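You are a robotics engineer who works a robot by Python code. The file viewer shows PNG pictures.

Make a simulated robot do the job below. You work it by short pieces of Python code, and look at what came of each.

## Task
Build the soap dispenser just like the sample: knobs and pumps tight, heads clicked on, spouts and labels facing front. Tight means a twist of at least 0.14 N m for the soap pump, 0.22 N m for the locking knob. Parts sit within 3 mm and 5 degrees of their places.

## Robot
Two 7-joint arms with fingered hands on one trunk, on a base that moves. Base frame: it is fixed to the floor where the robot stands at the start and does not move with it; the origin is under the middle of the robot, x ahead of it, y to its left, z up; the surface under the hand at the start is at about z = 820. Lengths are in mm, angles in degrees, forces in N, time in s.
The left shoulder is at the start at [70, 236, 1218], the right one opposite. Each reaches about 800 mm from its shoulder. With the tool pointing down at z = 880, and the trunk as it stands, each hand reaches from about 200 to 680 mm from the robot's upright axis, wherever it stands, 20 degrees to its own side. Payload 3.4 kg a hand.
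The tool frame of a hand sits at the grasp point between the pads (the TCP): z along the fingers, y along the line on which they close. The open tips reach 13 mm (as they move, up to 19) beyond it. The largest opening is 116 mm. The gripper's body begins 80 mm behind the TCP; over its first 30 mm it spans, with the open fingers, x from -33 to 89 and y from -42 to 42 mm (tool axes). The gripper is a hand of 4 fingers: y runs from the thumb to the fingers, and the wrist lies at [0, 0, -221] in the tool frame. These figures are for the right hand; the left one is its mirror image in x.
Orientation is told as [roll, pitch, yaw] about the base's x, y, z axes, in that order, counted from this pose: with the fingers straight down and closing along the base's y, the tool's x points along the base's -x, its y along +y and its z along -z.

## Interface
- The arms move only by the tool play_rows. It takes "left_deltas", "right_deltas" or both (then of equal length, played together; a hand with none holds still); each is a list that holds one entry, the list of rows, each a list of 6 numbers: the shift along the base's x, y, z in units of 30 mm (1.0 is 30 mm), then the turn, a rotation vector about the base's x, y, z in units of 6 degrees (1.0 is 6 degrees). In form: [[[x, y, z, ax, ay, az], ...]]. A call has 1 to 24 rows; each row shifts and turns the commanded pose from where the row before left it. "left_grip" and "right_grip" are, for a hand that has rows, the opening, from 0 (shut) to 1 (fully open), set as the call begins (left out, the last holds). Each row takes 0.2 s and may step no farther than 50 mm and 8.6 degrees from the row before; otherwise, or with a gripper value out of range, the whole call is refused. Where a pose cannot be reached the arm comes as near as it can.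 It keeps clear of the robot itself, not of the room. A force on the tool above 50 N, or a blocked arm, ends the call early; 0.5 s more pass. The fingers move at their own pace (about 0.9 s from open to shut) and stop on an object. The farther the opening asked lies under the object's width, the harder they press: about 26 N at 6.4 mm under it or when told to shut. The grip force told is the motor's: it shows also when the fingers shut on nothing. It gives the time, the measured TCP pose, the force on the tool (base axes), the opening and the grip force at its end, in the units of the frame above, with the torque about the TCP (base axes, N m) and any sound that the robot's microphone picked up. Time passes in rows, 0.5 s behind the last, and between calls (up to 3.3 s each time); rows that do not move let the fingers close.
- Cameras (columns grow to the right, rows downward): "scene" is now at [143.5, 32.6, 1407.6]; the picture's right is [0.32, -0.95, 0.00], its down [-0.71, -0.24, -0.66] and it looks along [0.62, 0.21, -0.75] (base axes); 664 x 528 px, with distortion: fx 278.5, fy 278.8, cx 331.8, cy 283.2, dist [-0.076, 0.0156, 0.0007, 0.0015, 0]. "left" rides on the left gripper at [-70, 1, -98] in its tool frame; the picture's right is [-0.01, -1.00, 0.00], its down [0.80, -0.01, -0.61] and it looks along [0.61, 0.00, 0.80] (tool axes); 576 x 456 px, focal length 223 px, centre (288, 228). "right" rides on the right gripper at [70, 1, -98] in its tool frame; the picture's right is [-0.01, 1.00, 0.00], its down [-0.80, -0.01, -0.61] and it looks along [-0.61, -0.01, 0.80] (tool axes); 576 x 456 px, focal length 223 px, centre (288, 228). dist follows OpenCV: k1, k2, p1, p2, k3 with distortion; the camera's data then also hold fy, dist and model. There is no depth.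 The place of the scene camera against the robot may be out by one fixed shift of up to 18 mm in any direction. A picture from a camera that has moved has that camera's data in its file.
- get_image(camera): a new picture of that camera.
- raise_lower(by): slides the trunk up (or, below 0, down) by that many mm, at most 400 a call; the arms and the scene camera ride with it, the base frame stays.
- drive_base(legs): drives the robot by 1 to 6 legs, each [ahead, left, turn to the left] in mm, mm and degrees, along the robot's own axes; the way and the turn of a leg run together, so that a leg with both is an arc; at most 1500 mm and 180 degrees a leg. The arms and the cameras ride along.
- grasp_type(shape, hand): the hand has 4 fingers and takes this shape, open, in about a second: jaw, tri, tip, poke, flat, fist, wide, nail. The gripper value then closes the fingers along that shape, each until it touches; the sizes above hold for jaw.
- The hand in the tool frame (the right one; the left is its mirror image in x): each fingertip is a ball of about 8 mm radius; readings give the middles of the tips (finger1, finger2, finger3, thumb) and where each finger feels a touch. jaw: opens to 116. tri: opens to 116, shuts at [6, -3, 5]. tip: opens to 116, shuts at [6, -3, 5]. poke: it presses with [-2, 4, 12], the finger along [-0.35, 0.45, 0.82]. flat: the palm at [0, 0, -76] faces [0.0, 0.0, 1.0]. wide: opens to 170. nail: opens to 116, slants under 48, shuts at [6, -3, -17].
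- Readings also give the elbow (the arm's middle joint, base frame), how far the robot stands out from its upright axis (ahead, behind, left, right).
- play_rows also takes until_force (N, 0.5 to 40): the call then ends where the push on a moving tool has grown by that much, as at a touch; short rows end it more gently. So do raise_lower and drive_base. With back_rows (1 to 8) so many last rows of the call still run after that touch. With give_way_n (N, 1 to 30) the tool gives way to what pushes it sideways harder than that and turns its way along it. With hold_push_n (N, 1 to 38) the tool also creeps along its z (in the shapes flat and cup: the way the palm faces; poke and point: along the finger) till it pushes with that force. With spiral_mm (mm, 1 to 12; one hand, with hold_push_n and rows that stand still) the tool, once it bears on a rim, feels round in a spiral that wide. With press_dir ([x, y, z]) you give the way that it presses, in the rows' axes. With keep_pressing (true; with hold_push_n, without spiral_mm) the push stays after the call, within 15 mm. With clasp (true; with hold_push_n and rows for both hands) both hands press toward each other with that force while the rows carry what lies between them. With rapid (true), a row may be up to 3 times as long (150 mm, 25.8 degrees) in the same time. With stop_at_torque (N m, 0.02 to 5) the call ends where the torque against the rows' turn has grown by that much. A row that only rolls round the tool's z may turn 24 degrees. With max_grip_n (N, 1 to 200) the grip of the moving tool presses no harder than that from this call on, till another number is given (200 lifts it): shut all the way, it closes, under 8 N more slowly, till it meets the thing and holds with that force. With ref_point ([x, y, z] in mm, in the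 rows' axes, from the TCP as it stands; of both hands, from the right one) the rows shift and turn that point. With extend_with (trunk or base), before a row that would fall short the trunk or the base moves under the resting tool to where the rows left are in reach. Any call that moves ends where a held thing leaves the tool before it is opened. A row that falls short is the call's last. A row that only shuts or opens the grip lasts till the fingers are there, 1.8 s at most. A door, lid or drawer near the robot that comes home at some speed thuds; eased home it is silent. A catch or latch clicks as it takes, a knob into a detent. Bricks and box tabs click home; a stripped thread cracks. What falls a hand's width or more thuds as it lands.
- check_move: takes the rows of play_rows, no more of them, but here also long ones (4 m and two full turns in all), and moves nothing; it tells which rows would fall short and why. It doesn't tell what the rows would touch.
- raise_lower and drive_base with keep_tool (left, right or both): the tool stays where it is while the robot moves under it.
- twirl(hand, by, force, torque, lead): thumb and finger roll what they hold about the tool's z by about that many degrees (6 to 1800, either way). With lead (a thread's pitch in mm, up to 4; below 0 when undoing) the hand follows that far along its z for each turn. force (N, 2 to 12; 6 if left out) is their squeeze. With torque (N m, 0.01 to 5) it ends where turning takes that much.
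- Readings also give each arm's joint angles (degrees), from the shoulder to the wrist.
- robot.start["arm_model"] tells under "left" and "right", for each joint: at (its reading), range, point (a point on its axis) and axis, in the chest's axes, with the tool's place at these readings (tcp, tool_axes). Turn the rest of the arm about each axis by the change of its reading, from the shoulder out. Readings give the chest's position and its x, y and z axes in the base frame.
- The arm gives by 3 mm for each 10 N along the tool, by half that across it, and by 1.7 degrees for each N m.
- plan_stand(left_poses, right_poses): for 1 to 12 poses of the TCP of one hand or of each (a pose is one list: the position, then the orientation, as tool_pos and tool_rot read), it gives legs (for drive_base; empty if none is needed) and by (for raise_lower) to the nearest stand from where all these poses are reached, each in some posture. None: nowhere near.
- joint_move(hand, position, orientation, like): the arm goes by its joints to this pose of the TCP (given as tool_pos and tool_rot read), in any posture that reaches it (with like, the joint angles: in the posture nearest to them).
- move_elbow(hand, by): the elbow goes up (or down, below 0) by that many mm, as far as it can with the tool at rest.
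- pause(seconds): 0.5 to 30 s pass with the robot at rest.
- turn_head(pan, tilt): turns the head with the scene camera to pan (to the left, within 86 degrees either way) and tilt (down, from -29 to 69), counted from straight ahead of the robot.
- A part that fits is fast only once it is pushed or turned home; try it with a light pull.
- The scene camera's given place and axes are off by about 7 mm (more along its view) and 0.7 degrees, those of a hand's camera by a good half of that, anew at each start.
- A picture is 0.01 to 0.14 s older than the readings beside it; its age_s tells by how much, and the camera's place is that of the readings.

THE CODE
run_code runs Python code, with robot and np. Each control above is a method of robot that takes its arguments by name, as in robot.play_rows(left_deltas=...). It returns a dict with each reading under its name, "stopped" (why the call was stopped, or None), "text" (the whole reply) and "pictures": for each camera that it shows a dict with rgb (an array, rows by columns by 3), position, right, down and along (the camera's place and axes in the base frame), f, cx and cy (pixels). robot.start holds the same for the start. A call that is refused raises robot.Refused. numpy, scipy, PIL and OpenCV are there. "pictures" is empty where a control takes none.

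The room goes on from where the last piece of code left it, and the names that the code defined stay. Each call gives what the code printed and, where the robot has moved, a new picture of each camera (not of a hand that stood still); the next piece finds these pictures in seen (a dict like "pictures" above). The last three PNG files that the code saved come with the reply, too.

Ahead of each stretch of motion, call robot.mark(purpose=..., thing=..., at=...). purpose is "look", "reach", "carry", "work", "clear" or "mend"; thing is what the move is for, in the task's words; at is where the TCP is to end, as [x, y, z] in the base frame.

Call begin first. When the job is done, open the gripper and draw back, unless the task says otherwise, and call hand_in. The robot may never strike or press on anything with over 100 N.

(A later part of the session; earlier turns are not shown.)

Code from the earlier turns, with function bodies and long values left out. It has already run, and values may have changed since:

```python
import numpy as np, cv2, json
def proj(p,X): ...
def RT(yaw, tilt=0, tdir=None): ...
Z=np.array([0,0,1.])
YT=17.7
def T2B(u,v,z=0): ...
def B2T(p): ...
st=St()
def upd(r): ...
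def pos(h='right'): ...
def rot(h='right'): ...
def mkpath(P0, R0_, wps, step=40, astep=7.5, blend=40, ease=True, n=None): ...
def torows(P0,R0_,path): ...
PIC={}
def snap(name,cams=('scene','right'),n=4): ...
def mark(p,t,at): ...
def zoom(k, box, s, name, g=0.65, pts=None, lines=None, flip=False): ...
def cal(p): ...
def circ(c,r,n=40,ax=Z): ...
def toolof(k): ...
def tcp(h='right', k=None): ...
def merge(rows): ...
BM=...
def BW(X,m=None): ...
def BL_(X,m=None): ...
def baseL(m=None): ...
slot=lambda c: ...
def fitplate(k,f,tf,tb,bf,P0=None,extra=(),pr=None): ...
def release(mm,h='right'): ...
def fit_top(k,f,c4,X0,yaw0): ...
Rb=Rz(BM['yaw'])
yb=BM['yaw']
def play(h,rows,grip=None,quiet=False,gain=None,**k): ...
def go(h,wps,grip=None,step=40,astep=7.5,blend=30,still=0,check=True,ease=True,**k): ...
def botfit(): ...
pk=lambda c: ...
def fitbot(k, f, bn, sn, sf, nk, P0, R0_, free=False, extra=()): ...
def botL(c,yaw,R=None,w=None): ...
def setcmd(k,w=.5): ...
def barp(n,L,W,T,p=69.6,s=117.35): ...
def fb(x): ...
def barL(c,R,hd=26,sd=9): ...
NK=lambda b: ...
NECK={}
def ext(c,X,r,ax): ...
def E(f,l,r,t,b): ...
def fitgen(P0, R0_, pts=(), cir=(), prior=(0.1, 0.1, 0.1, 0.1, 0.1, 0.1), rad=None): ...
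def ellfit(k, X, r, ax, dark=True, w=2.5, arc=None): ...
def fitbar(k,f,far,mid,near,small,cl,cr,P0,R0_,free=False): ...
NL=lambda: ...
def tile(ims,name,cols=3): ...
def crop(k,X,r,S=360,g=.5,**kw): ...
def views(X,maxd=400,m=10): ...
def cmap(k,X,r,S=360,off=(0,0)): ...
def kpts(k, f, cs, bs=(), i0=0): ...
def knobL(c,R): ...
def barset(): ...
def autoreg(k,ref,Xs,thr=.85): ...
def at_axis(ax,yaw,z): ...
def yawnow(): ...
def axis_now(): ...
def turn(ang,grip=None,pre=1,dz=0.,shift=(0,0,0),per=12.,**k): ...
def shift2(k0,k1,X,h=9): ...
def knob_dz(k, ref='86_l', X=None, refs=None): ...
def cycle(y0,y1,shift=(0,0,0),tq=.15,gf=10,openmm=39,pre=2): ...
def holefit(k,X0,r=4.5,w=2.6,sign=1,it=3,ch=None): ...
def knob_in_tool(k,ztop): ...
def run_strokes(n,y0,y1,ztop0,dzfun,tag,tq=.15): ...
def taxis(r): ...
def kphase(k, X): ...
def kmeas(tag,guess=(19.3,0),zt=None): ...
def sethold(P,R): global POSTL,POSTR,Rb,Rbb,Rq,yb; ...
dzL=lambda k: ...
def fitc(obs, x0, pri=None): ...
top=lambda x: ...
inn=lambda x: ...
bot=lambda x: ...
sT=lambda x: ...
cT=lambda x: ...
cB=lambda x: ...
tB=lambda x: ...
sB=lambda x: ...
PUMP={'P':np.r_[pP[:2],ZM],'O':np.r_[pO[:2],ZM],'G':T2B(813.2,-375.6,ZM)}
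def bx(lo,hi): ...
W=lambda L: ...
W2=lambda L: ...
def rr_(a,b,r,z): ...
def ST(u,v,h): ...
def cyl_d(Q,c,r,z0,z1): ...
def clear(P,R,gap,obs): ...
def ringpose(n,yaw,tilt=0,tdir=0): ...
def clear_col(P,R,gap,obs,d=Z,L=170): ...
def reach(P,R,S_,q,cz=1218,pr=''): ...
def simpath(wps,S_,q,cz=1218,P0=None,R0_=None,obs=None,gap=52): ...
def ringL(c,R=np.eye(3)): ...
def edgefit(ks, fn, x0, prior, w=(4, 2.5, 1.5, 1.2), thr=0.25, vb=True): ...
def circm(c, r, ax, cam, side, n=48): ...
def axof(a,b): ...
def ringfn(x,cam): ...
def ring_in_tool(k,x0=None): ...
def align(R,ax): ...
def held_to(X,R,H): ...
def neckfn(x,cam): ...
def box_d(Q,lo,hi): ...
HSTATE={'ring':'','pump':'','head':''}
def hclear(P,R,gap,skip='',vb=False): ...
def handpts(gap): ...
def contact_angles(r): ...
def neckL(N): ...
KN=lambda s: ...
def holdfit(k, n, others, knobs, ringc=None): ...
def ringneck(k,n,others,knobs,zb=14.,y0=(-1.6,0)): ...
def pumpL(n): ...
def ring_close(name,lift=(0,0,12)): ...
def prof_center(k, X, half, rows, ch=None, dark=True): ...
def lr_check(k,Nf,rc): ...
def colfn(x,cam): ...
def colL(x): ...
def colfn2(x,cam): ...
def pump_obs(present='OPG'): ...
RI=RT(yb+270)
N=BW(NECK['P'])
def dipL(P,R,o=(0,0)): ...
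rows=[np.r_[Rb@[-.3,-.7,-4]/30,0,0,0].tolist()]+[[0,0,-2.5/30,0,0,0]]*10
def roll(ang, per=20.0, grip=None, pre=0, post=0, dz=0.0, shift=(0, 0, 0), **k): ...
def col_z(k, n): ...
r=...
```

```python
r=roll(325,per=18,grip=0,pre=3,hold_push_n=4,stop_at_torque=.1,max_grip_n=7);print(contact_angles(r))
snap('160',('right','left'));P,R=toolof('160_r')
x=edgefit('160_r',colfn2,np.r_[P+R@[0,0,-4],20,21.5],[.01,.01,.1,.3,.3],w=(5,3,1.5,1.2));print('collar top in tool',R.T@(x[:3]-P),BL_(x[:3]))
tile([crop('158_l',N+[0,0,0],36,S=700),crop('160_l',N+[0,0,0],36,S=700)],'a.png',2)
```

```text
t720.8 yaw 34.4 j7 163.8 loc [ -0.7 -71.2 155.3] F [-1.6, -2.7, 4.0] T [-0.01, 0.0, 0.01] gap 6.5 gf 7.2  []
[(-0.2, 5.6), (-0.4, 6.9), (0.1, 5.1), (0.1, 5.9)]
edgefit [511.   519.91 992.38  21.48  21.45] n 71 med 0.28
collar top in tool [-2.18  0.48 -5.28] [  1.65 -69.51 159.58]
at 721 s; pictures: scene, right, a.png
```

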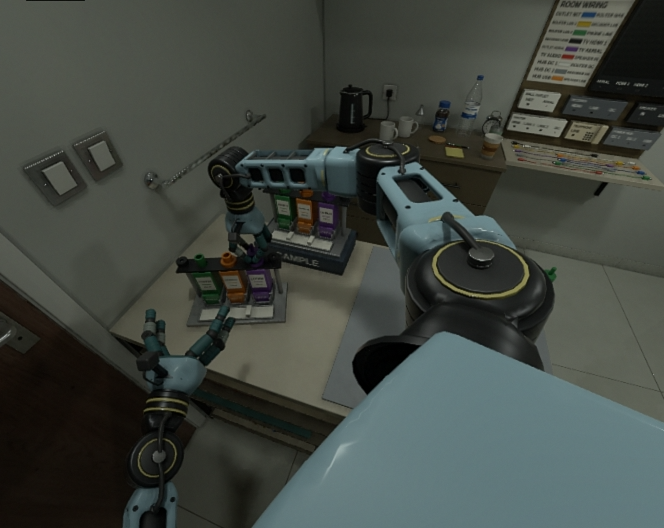

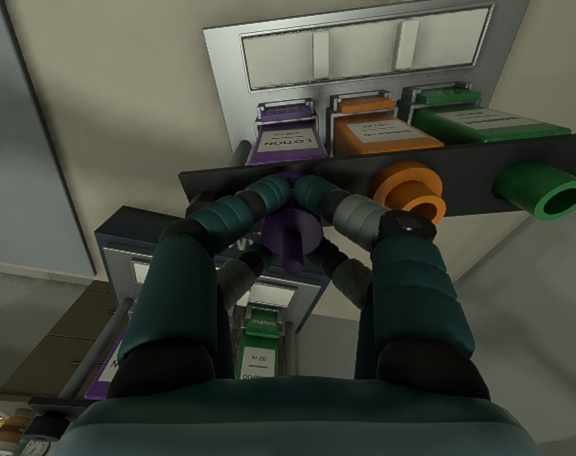

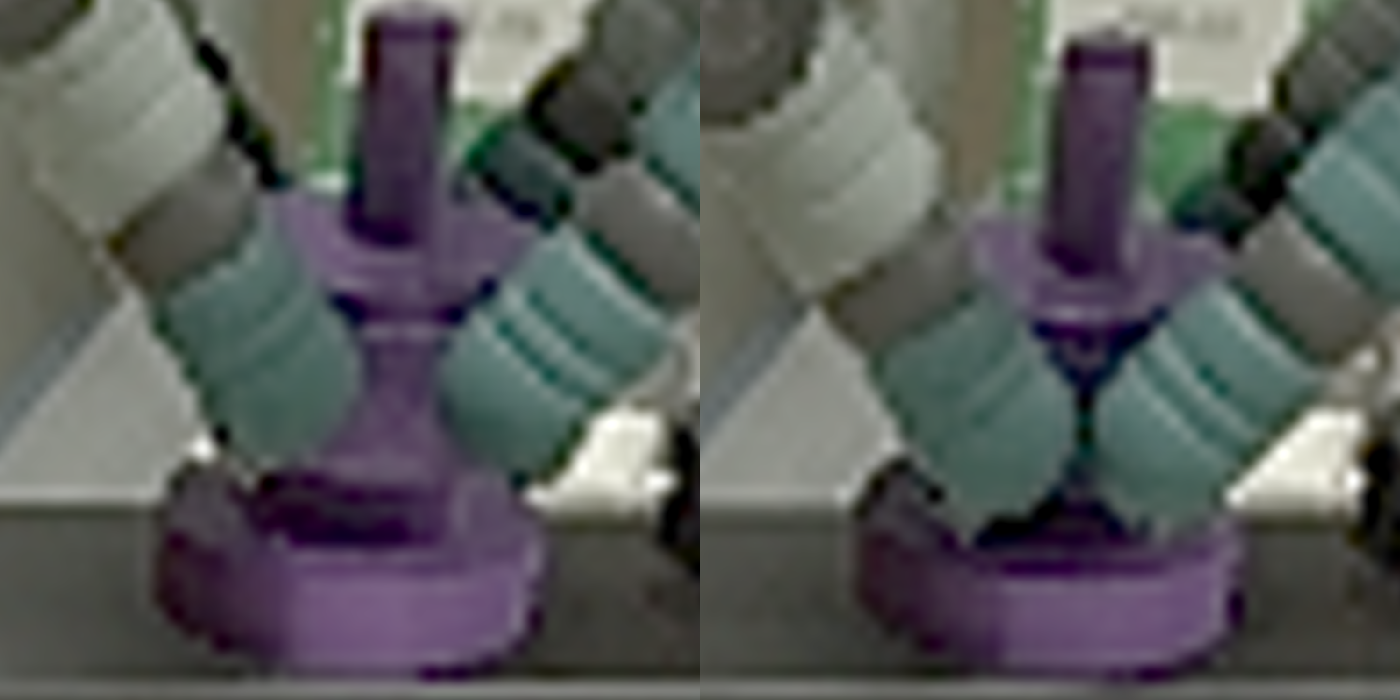

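```python
def back(n,zt=159.3,j7=-160,grip=23,corr=(0,0)):
    l=BL_(pos('right'));r=roll(j7-st.r['right_joint angles'][6],per=23.5,grip=grip,pre=2,shift=Rb@[corr[0],corr[1],zt-l[2]]);return r
def col_in_tool(name,z0=-3):
    snap(name,('right','left'));P,R=toolof(name+'_r')
    x=edgefit(name+'_r',colfn2,np.r_[P+R@[0,0,z0],20,21.5],[.01,.01,.3,.5,.5],w=(5,3,1.5,1.2),vb=False);o=R.T@(x[:3]-P);print('collar top in tool',o.round(2),'local',BL_(x[:3]).round(1));return x,o,P,R
r=back('P',corr=(.4,.3))
x,o,P,R=col_in_tool('161')
tile([crop('161_r',x[:3],36,S=700,lines=colL(x)),crop('161_l',N+[0,0,0],36,S=700)],'a.png',2)
r=roll(320,per=14,grip=0,pre=3,shift=R@[o[0],o[1],0]*.7,hold_push_n=2,stop_at_torque=.1,max_grip_n=7);print(contact_angles(r),r['right_fingertips'])
snap('162',('right','left'))
tile([crop('162_r',N+[0,0,3],36,S=700),crop('162_l',N+[0,0,0],36,S=700)],'b.png',2)
```

```text
t724.6 yaw 358.4 j7 -160.3 loc [  0.3 -69.6 158.5] F [-0.1, 0.3, -0.3] T [0.0, 0.0, 0.02] gap 22.3 gf 0.1  []
collar top in tool [ 0.79 -0.81 -3.73] local [ -1.3 -70.  161.7]
Traceback (most recent call last):
  File "code233", line 10, in <module>
    r=roll(320,per=14,grip=0,pre=3,shift=R@[o[0],o[1],0]*.7,hold_push_n=2,stop_at_torque=.1,max_grip_n=7);print(contact_angles(r),r['right_fingertips'])
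  File "code230", line 6, in roll
    r=robot.play_rows(right_deltas=[rows],**g,**k);upd(r);st.cmd=None
Refused: the rows must be a list of 1 to 24 entries
at 725 s; pictures: scene, right, a.png
```

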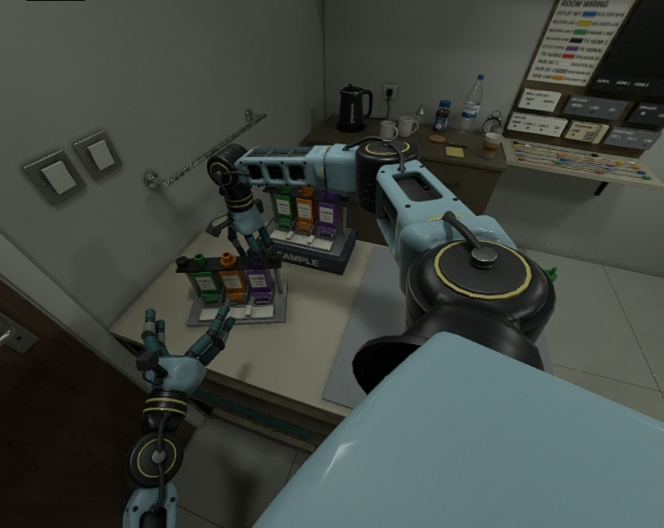

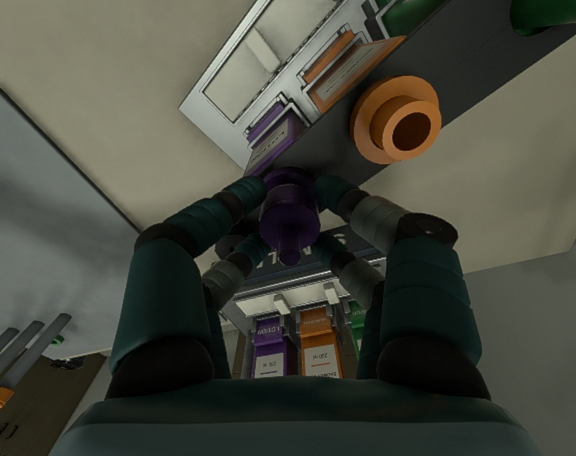

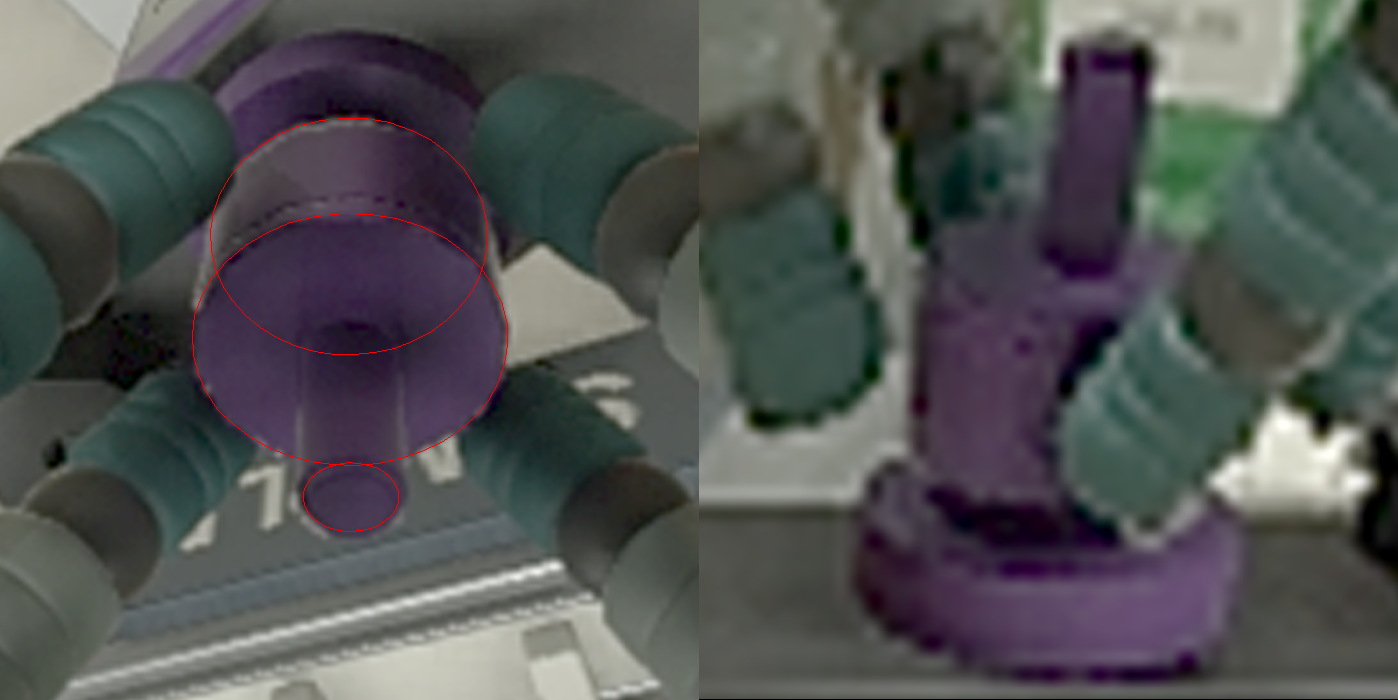

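```python
r=roll(320,per=15.3,grip=0,pre=3,shift=R@[o[0],o[1],0]*.7,hold_push_n=2,stop_at_torque=.1,max_grip_n=7);print(contact_angles(r),r['right_fingertips'])
snap('162',('right','left'))
tile([crop('162_r',N+[0,0,3],36,S=700),crop('162_l',N+[0,0,0],36,S=700)],'b.png',2)
```

```text
t731.0 yaw 38.2 j7 159.5 loc [  0.9 -70.4 153.9] F [-0.1, -1.3, 2.0] T [-0.03, -0.04, 0.06] gap 8.0 gf 6.9  []
[(-0.3, 5.0), (-1.2, 6.0), (-0.1, 5.5), (0.4, 6.2)] [[18.3, 11.9, 4.4], [-18.9, 9.7, 4.3], [-19.3, -9.6, 5.5], [19.3, -11.1, 3.1]]
at 731 s; pictures: scene, right, b.png
```

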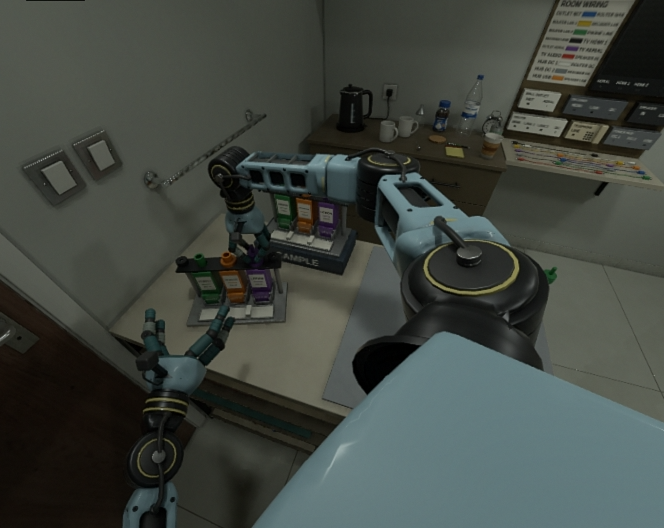

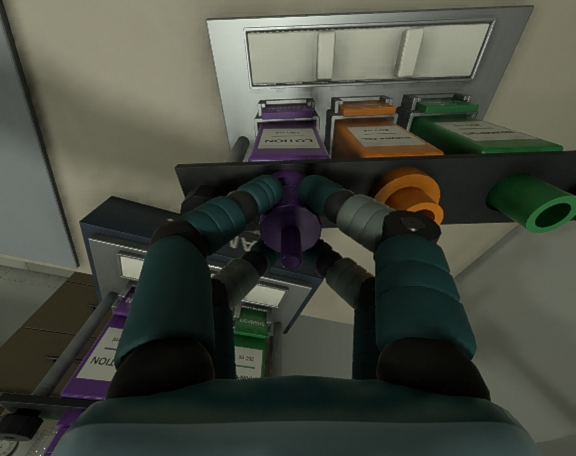

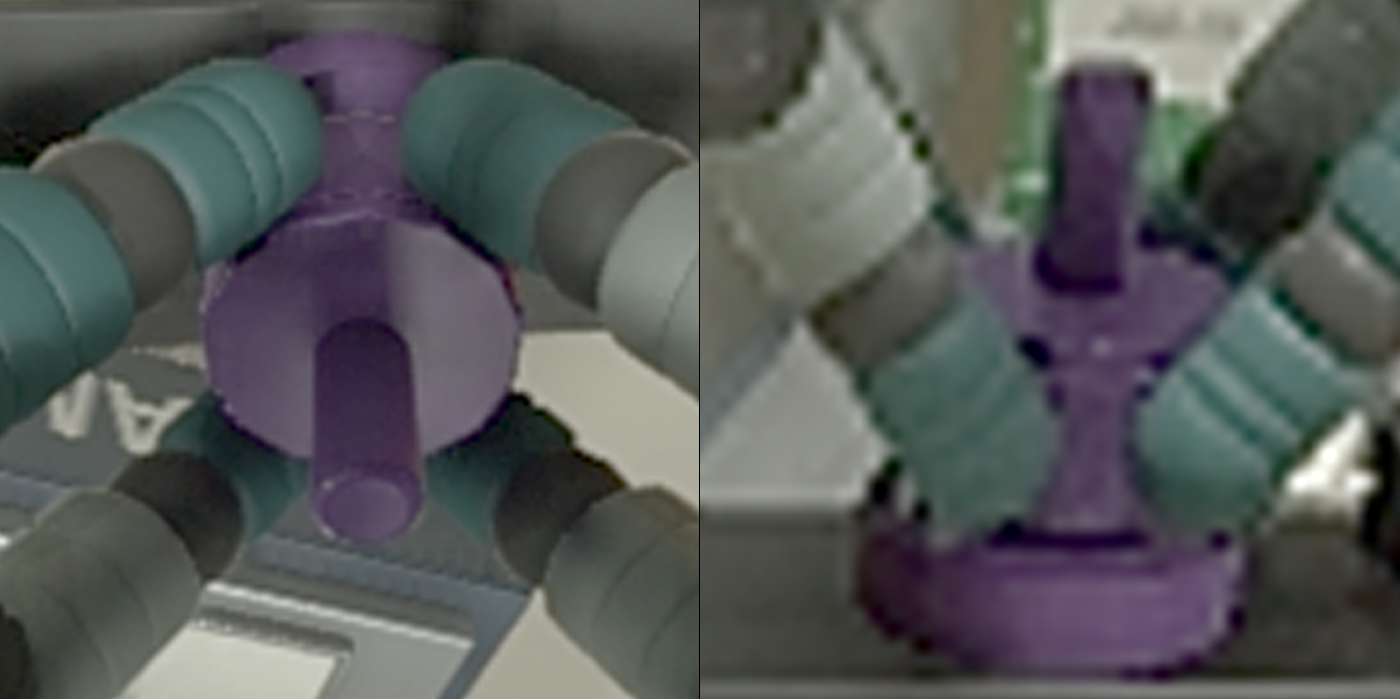

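```python
r=back('P',zt=158.3,j7=-20)
x,o,P,R=col_in_tool('163',-1)
r=roll(170,per=8.5,grip=0,pre=4,shift=R@[o[0],o[1],0]*.7,stop_at_torque=.16,max_grip_n=12,dz=-1);print(contact_angles(r),r['right_fingertips'])
snap('164',('right','left'))
tile([crop('164_r',N+[0,0,3],36,S=700),crop('164_l',N+[0,0,0],36,S=700)],'b.png',2)
```

```text
t733.6 yaw 217.9 j7 -19.5 loc [ -0.9 -69.8 157.2] F [0.3, -0.2, -0.1] T [-0.03, 0.01, 0.04] gap 25.0 gf 0.0  []
collar top in tool [ 0.43  1.47 -1.7 ] local [ -0.8 -69.4 158.4]
t740.2 yaw 47.9 j7 150.0 loc [  2.  -69.9 155.3] F [0.0, 0.8, -1.8] T [-0.03, 0.02, 0.06] gap 10.5 gf 11.8  []
[(0.1, 5.7), (-1.2, 6.1), (0.4, 6.3), (-0.1, 4.8)] [[18.9, 12.1, 3.3], [-18.8, 9.9, 3.6], [-19.6, -9.2, 2.7], [18.5, -10.2, 3.5]]
at 740 s; pictures: scene, right, b.png
```

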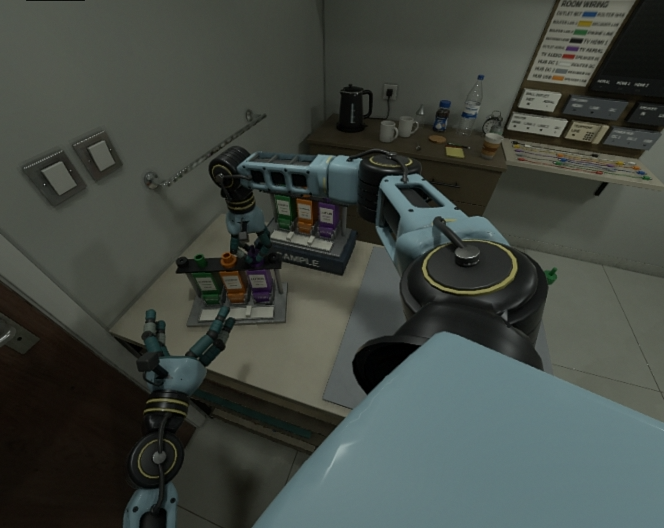

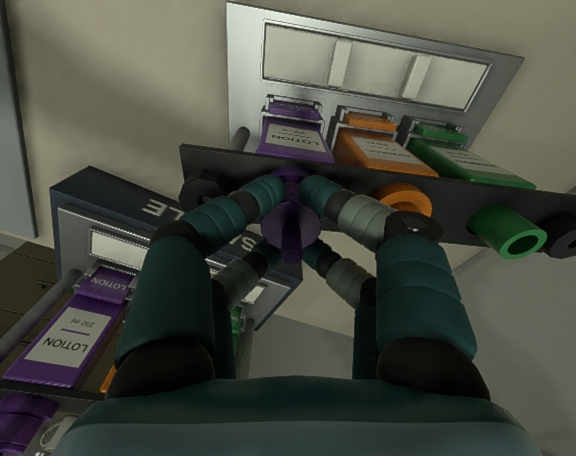

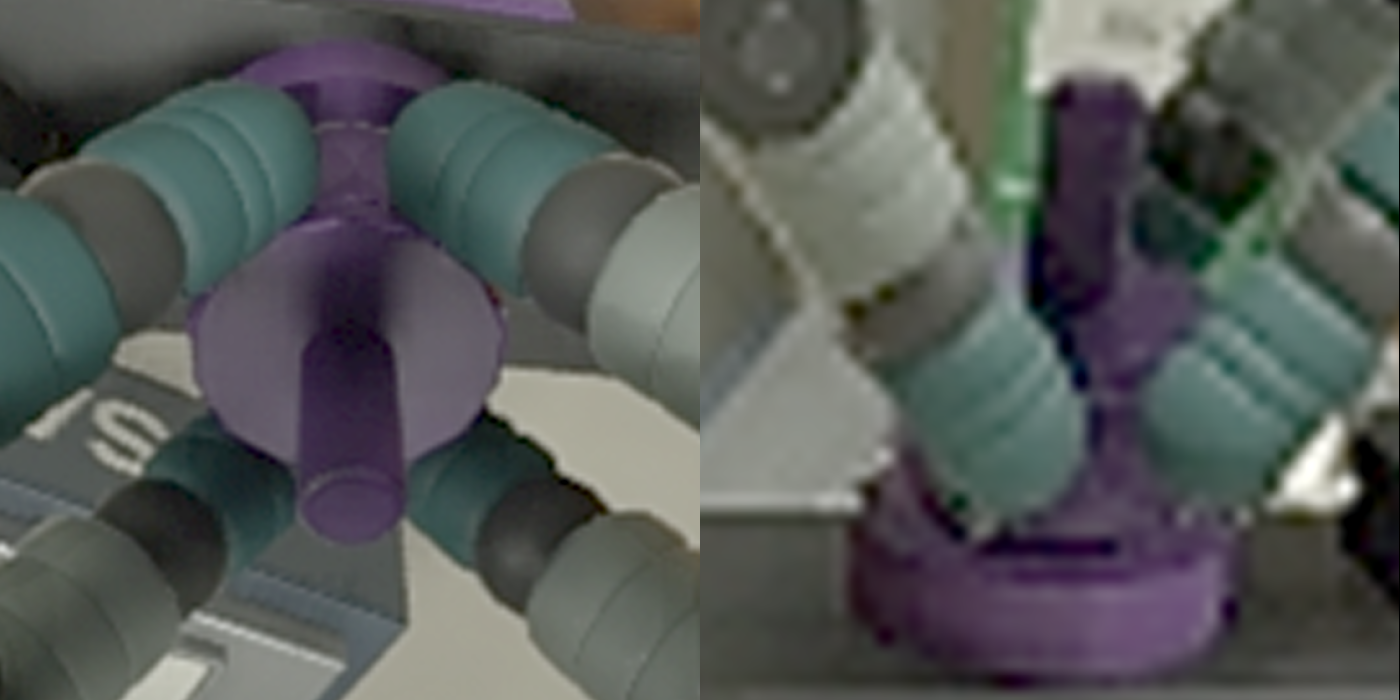

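```python
r=back('P',zt=158.5,j7=-30)
x,o,P,R=col_in_tool('165',0)
r=roll(190,per=9.5,grip=0,pre=4,shift=R@[o[0],o[1],0]*.5+[0,0,-2],stop_at_torque=.16,max_grip_n=12,dz=-1.3);print(contact_angles(r),r['right_fingertips'])
snap('166',('right','left'))
tile([crop('165_l',N+[0,0,0],36,S=700),crop('166_l',N+[0,0,0],36,S=700)],'b.png',2)
```

```text
t743.5 yaw 227.7 j7 -29.7 loc [  0.3 -71.2 160.3] F [0.8, -0.4, -0.3] T [0.03, -0.02, 0.0] gap 22.7 gf 0.1  []
collar top in tool [-1.18 -1.31  4.91] local [ -1.  -69.7 154.1]
t747.0 yaw 150.1 j7 48.2 loc [ -0.6 -70.1 157.9] F [0.3, -1.5, 1.3] T [-0.01, -0.02, -0.01] gap 11.7 gf 12.0 stopped in row 14 (right hand): the torque grew by the amount asked; the commanded pose is now the measured on []
[(-0.2, 6.5), (0.3, 4.7), (-0.8, 6.4), (0.5, 5.4)] [[19.3, 8.9, 3.2], [-18.5, 9.1, 2.9], [-19.0, -11.0, 3.3], [19.5, -10.1, 2.5]]
at 747 s; pictures: scene, right, b.png
```

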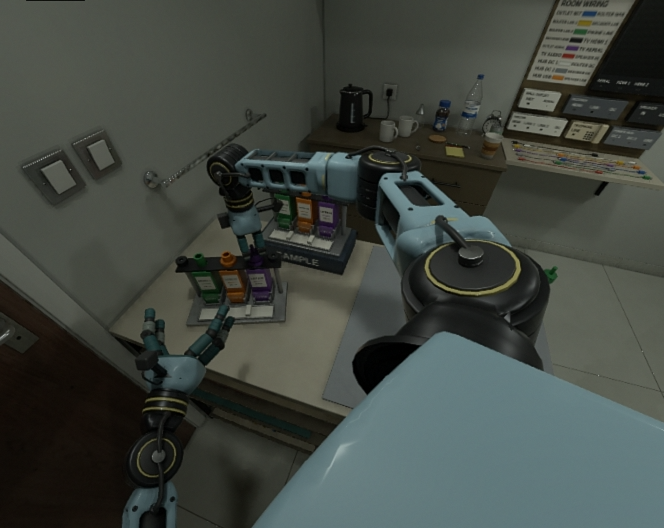

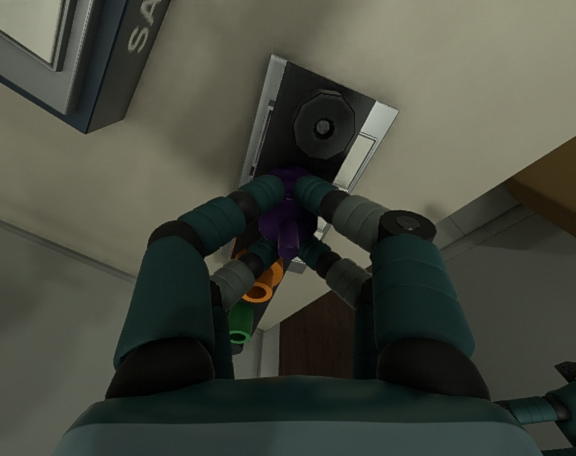

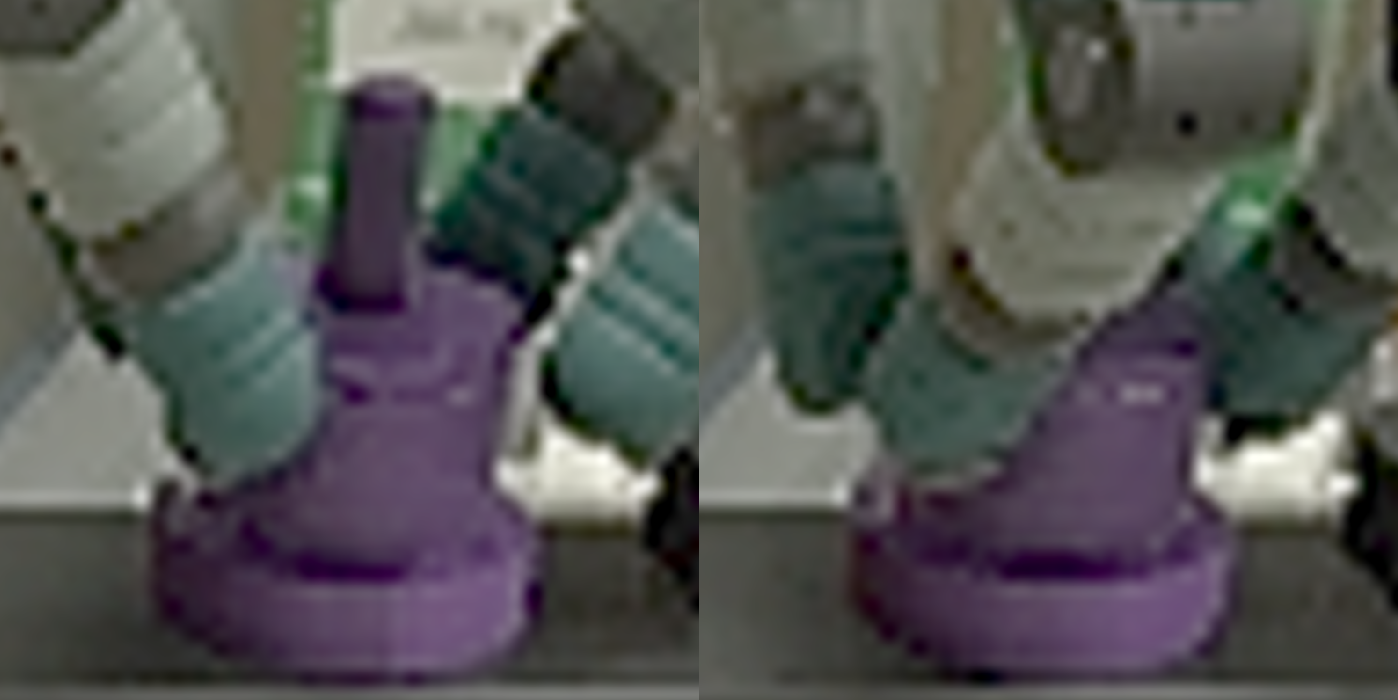

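```python
def snug(step=4,goal=.2,maxn=6):
    for i in range(maxn):
        r=roll(step,per=4,post=1);T=r['right_wrist_torque'][2]
        if T>=goal: break
    print(contact_angles(r),r['right_fingertips']);return r
r=snug(5,.2,3)
snap('167',('right','left'))
tile([crop('166_r',N+[0,0,3],36,S=700),crop('167_r',N+[0,0,3],36,S=700)],'b.png',2)
```

```text
t747.9 yaw 145.3 j7 53.0 loc [ -1.8 -70.1 158. ] F [1.2, -0.1, 2.4] T [0.02, 0.02, 0.19] gap 11.5 gf 12.1  []
t748.7 yaw 140.9 j7 57.4 loc [ -1.8 -69.8 158.2] F [-0.1, -0.1, 0.4] T [0.01, -0.05, 0.46] gap 11.4 gf 12.2  []
[(-0.2, 5.9), (1.2, 4.9), (-1.3, 5.6), (0.6, 5.3)] [[19.0, 7.4, 2.8], [-18.5, 9.1, 2.9], [-19.3, -10.7, 5.0], [18.9, -11.1, 2.9]]
at 749 s; pictures: scene, right, b.png
```

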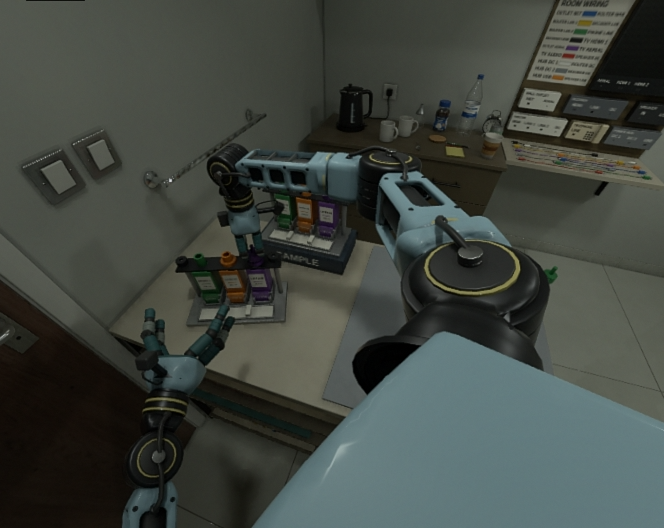

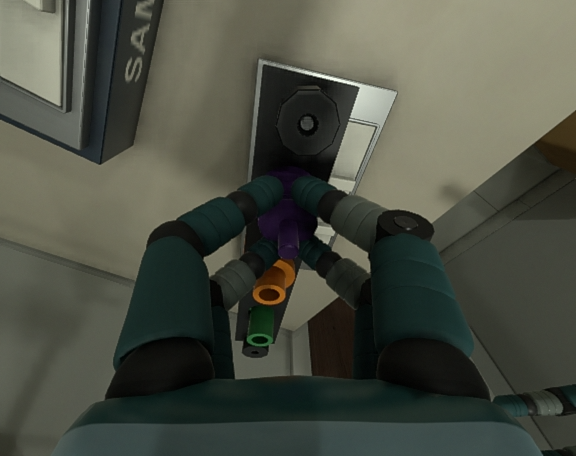

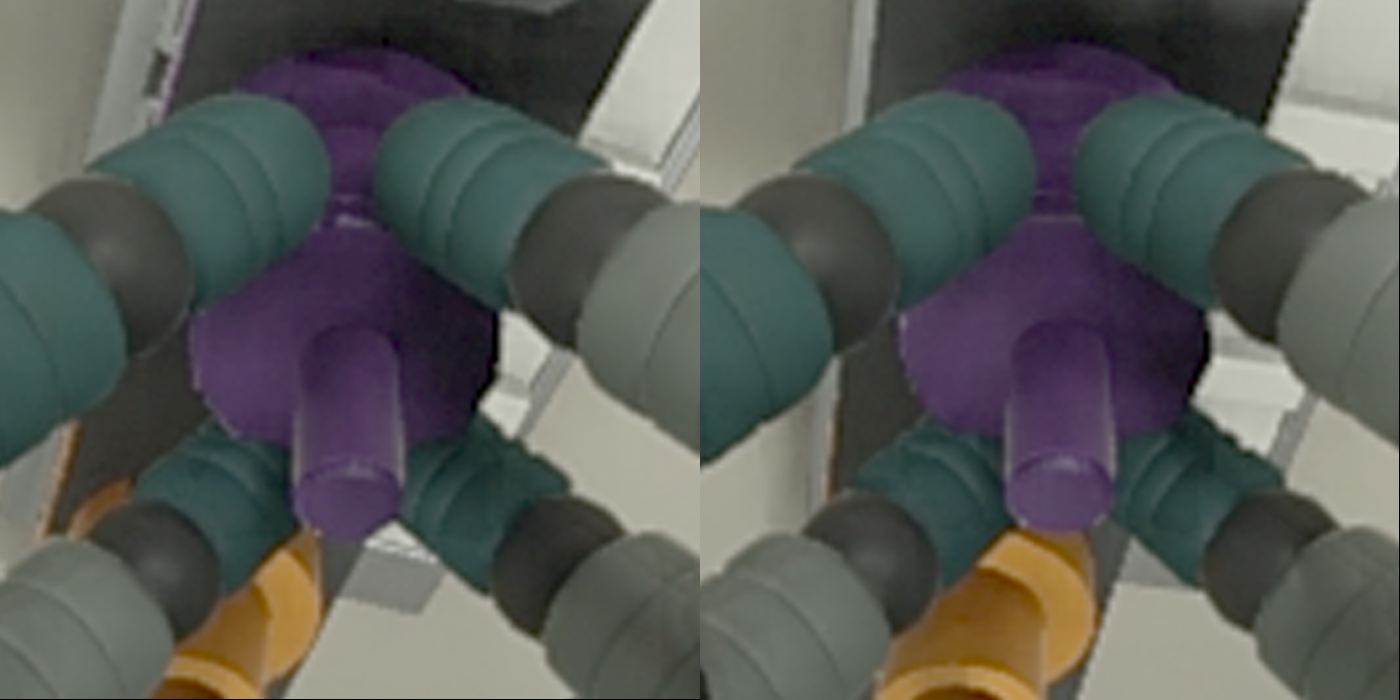

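```python
mark('clear','purple pump',BW([0,-70,212]))
r=roll(-3,per=3,grip=26,post=2);print(r.get('right_touch'))
st.cmd=tcp();HSTATE['pump']='P'
P0_,R0_=st.cmd
r=go('right',[(P0_+[0,0,52],R0_)],step=25,grip=32/116)
snap('168',('right','left'))
tile([crop('168_r',BW([-20,-60,100]),130,S=750,lines=list(baseL())+neckL(BW(NECK['O']))+neckL(BW(NECK['G']))+[circ(KN(-1),14.7)]),crop('168_l',BW([0,0,90]),160,S=750,lines=list(baseL()))],'a.png',2)
zoom('168_l',(235,120,455,270),6,'b.png',g=.55)
```

```text
t749.9 yaw 143.1 j7 55.6 loc [ -0.3 -72.1 156.7] F [1.7, -1.3, 0.9] T [0.02, -0.02, 0.02] gap 25.7 gf 0.1  []
None
R t 751.4 stop: None pos=[510.0, 514.9, 1041.4] rot=[-0.3, -0.2, 143.1] force=[0.1, 0.2, 0.1] torque=[0.02, -0.01, 0.05] gap=29.7 force=0.1 joint angles=[76.4, 61.8, -72.5, 76.2, -97.7, 93.4, 56.3]
    | right joints allow a turn about the tool's z of: [110.0, -220.0]
    lag [-1.27 -1.79  0.74]
at 751 s; pictures: scene, right, a.png, b.png
```

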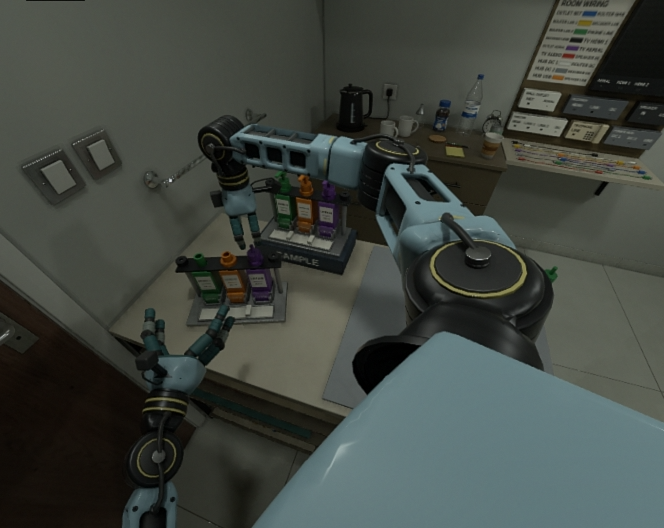

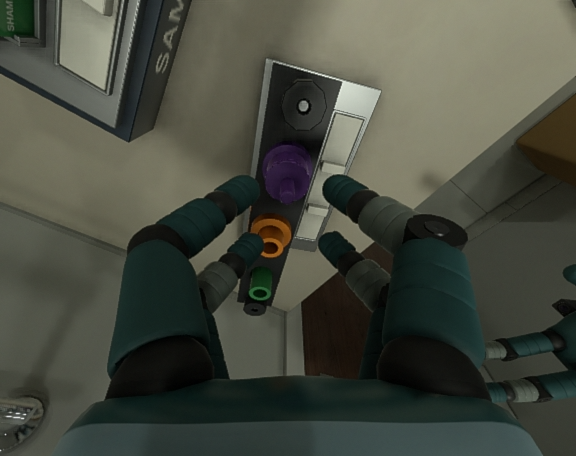

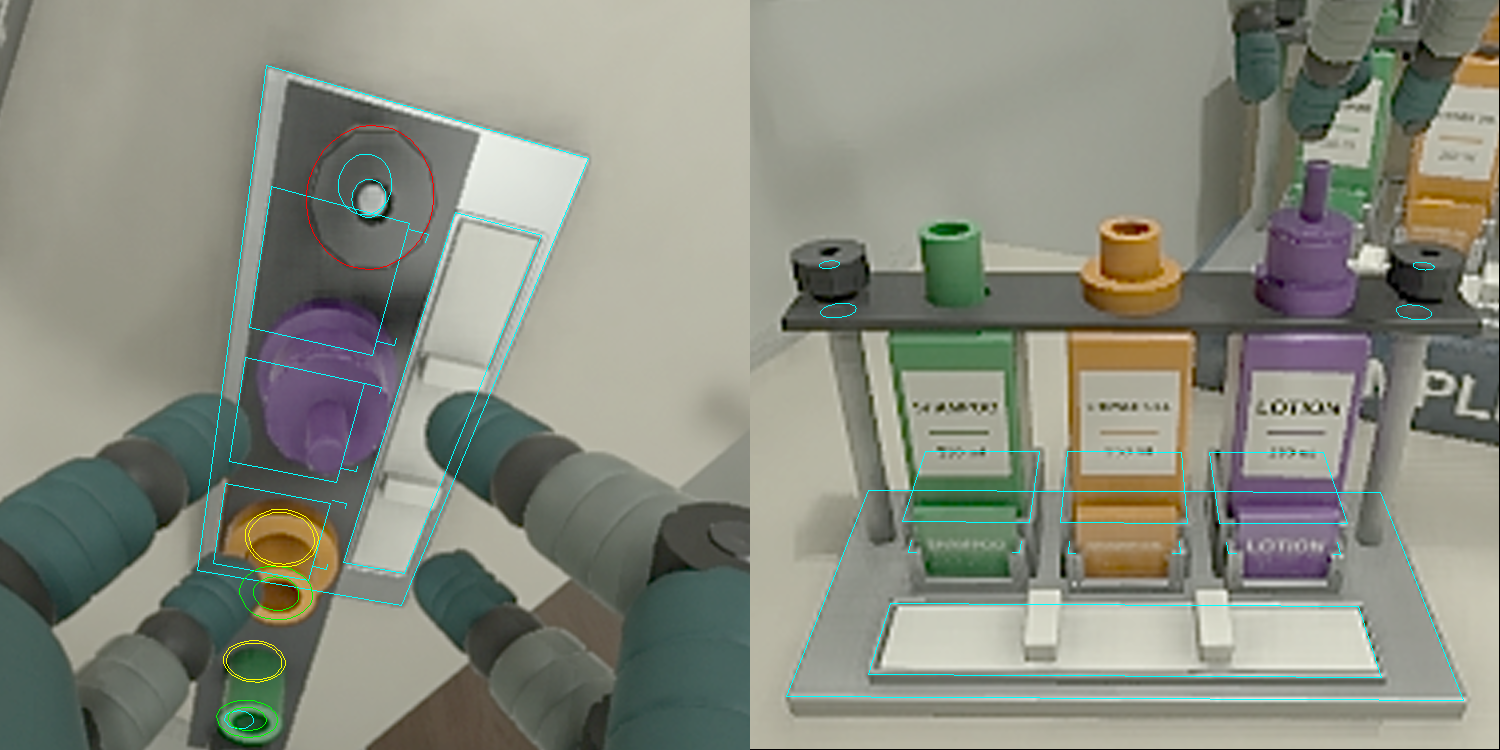

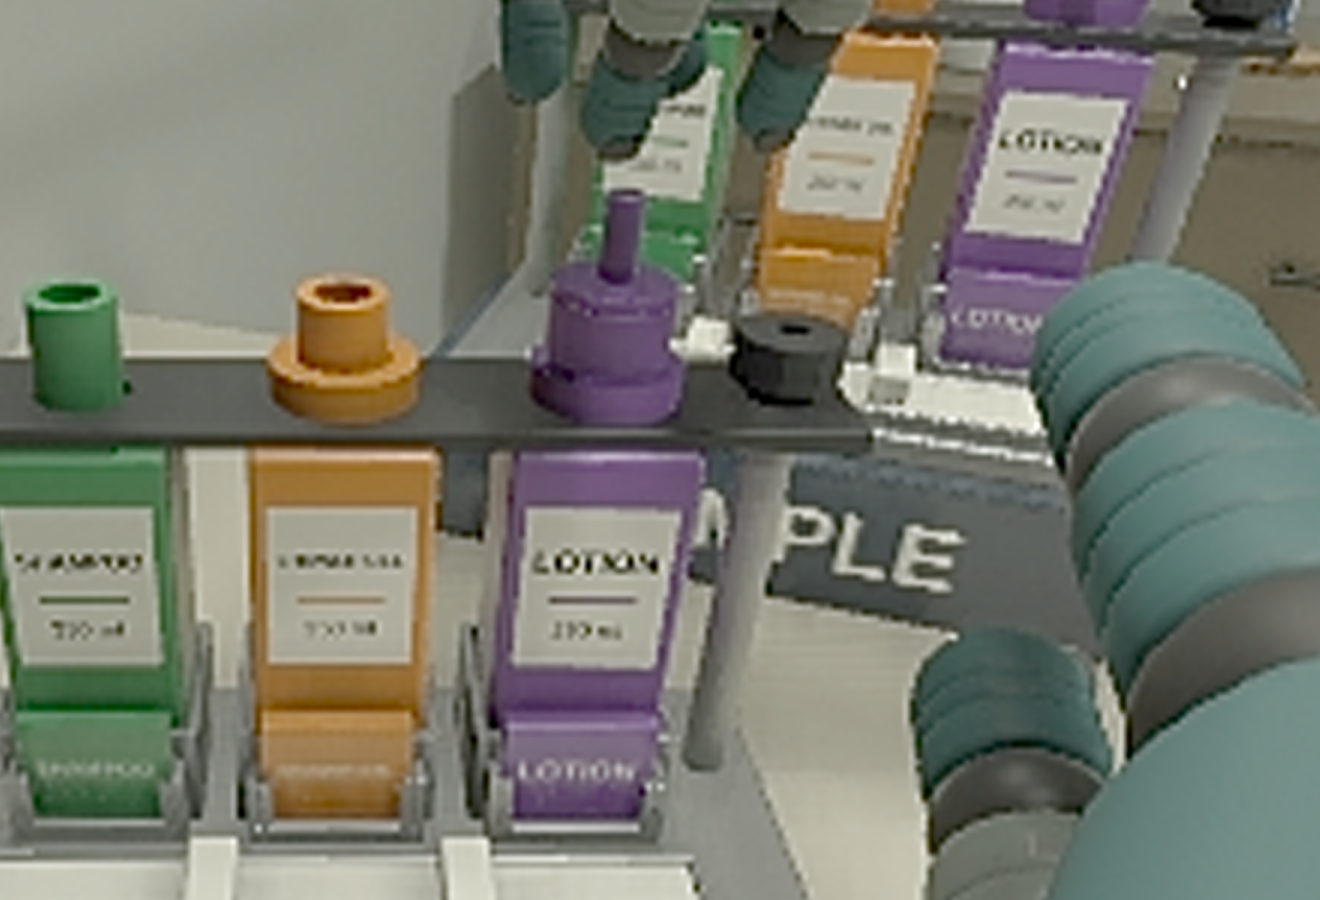

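```python
RpO=RT(YT+212);PpO=np.r_[PUMP['O'][:2],974.3]
mark('reach','orange pump',PpO)
wp=[(T2B(690,190,1046),RT(YT+140)),(T2B(765,-30,1046),RT(YT+180)),(PpO+T2B(-4,8,62),RpO),(PpO+[0,0,30],RpO)]
r=go('right',wp,step=46,astep=8.3,blend=40)
snap('169',('right',));P,R=toolof('169_r')
xc=edgefit('169_r',colfn2,np.r_[PUMP['O'][:2],977,20,22],[.01,.01,1,.5,.5],w=(5,3,1.5,1.2));print('collar - tool',xc[:3]-P,st.cmd[0]-P,B2T(xc[:3]))
tile([crop('169_r',xc[:3],30,S=700,lines=colL(xc))],'a.png',2)
```

```text
R t 755.6 stop: None pos=[839.8, 37.2, 1006.6] rot=[0.4, -0.2, -130.5] force=[-0.4, -0.8, -0.2] torque=[-0.01, 0.01, -0.01] gap=29.7 force=0.2 joint angles=[80.2, 138.9, -100.0, 83.1, -80.9, 74.7, -101.0]
    | right joints allow a turn about the tool's z of: [340.0, -70.0]
    lag [-0.46 -1.81  2.16]
edgefit [840.4   40.02 975.7   18.42  22.07] n 88 med 0.25
collar - tool [  1.09   1.65 -30.61] [ 0.64  0.96 -1.69] [ 812.78 -217.38  975.7 ]
at 756 s; pictures: scene, right, a.png
```

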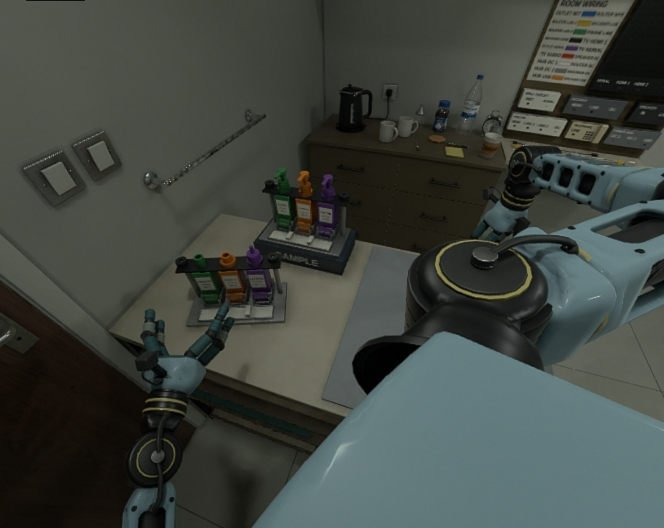

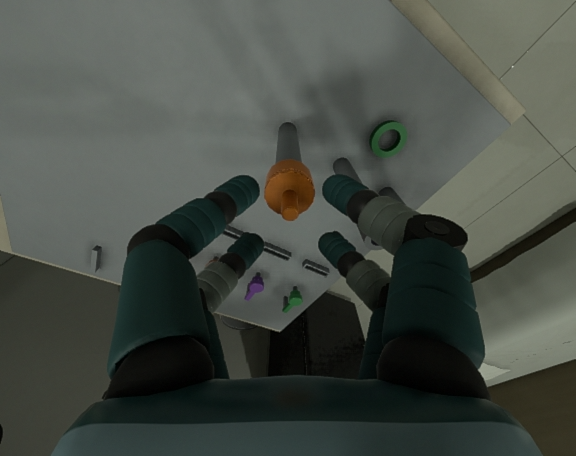

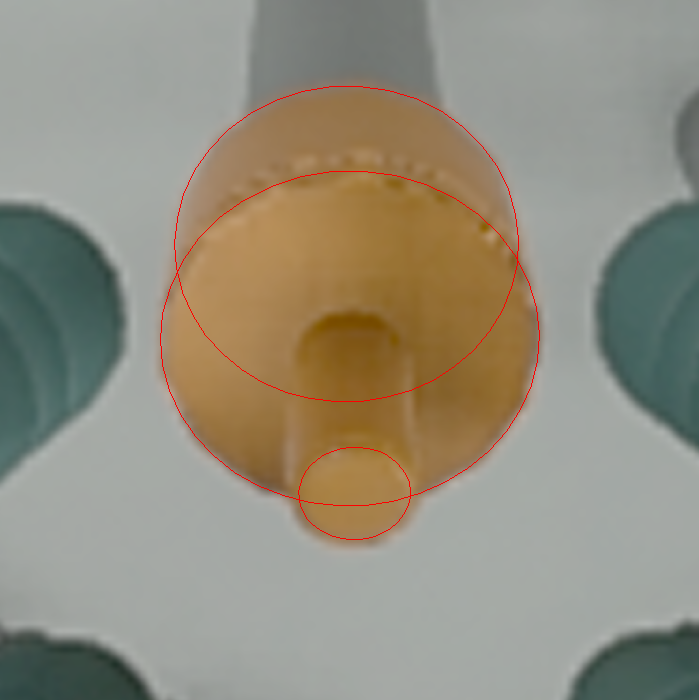

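```python
PpO=np.r_[xc[:2],973.3]
r=go('right',[(PpO+[0,0,18],RpO),(PpO,RpO)],step=10,blend=0,ease=False)
x,o,P,R=col_in_tool('170',-2)
d=R@[o[0],o[1],o[2]+2.7]*.9
if np.linalg.norm(d)>4: raise Exception('off')
r=play('right',[np.r_[d/30,0,0,0].tolist()]+[[0]*6]*5,grip=0.,max_grip_n=6);print(r['right_fingertips'],contact_angles(r))
x,o,P,R=col_in_tool('171',-2.7)
zoom('171_r',(200,130,380,300),4,'a.png',g=.5,lines=colL(x))
N=BW(NECK['O']);P0_,R0_=st.cmd
wp=[(P0_+[0,0,165],R0_),(T2B(790,-150,1152),RT(YT+214)),(T2B(760,-20,1156),RT(YT+226)),(T2B(690,200,1160),RT(YT+262)),(BW([0,-70,330]),RT(yb+263)),(N+Rb@[0,-12,168],RT(yb+269)),(N+[0,0,148],RI)]
rows=torows(P0_,R0_,mkpath(P0_,R0_,wp,step=36,astep=7,blend=12,ease=True));print(len(rows),robot.check_move(right_deltas=[merge(rows)])['text'][:400])
```

```text
R t 756.8 stop: None pos=[840.9, 41.3, 973.8] rot=[0.4, -0.2, -130.5] force=[0.4, 0.2, -0.2] torque=[-0.01, 0.02, 0.0] gap=29.7 force=0.0 joint angles=[83.7, 137.1, -105.4, 81.5, -82.6, 71.3, -100.8]
    | right joints allow a turn about the tool's z of: [280.0, -70.0]
    lag [0.17 1.35 0.19]
collar top in tool [ 0.01  1.13 -3.27] local [ -45.  -649.5  143.7]
R t 758.1 stop: None pos=[841.4, 38.7, 972.7] rot=[0.4, -0.2, -130.5] force=[0.3, 0.1, 0.2] torque=[-0.01, -0.02, -0.01] gap=7.2 force=5.7 joint angles=[83.7, 137.1, -105.4, 81.1, -82.4, 71.3, -101.3]
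    | left_mean force: [0.03, 0.23, 0.14]
    | right_mean force: [0.12, 0.11, -0.07]
    | right_touch: [[13.7, 9.0, 3.9], [-14.4, 9.5, 3.6], [-12.0, -9.1, 4.4], [15.3, -5.7, 3.5]]
    | right joints allow a turn about the tool's z of: [280.0, -70.0]
    lag [-0.11 -0.9  -1.75]
[[19.8, 11.8, 4.6], [-19.0, 12.2, 4.7], [-18.0, -12.6, 3.8], [18.6, -10.7, 4.0]] [(-0.7, 6.7), (-1.1, 5.3), (0.6, 6.9), (-0.5, 6.0)]
collar top in tool [-0.74  0.93 -3.84] local [ -46.7 -651.6  142.6]
24 every row is in reach
right fingertips at the last pose, as now bent (base frame): [[465.0, 596.0, 1132.0], [488.0, 566.0, 1132.0], [469.0, 550.0, 1132.0], [447.0, 581.0, 1132.0]]
at 758 s; pictures: scene, right, a.png
```

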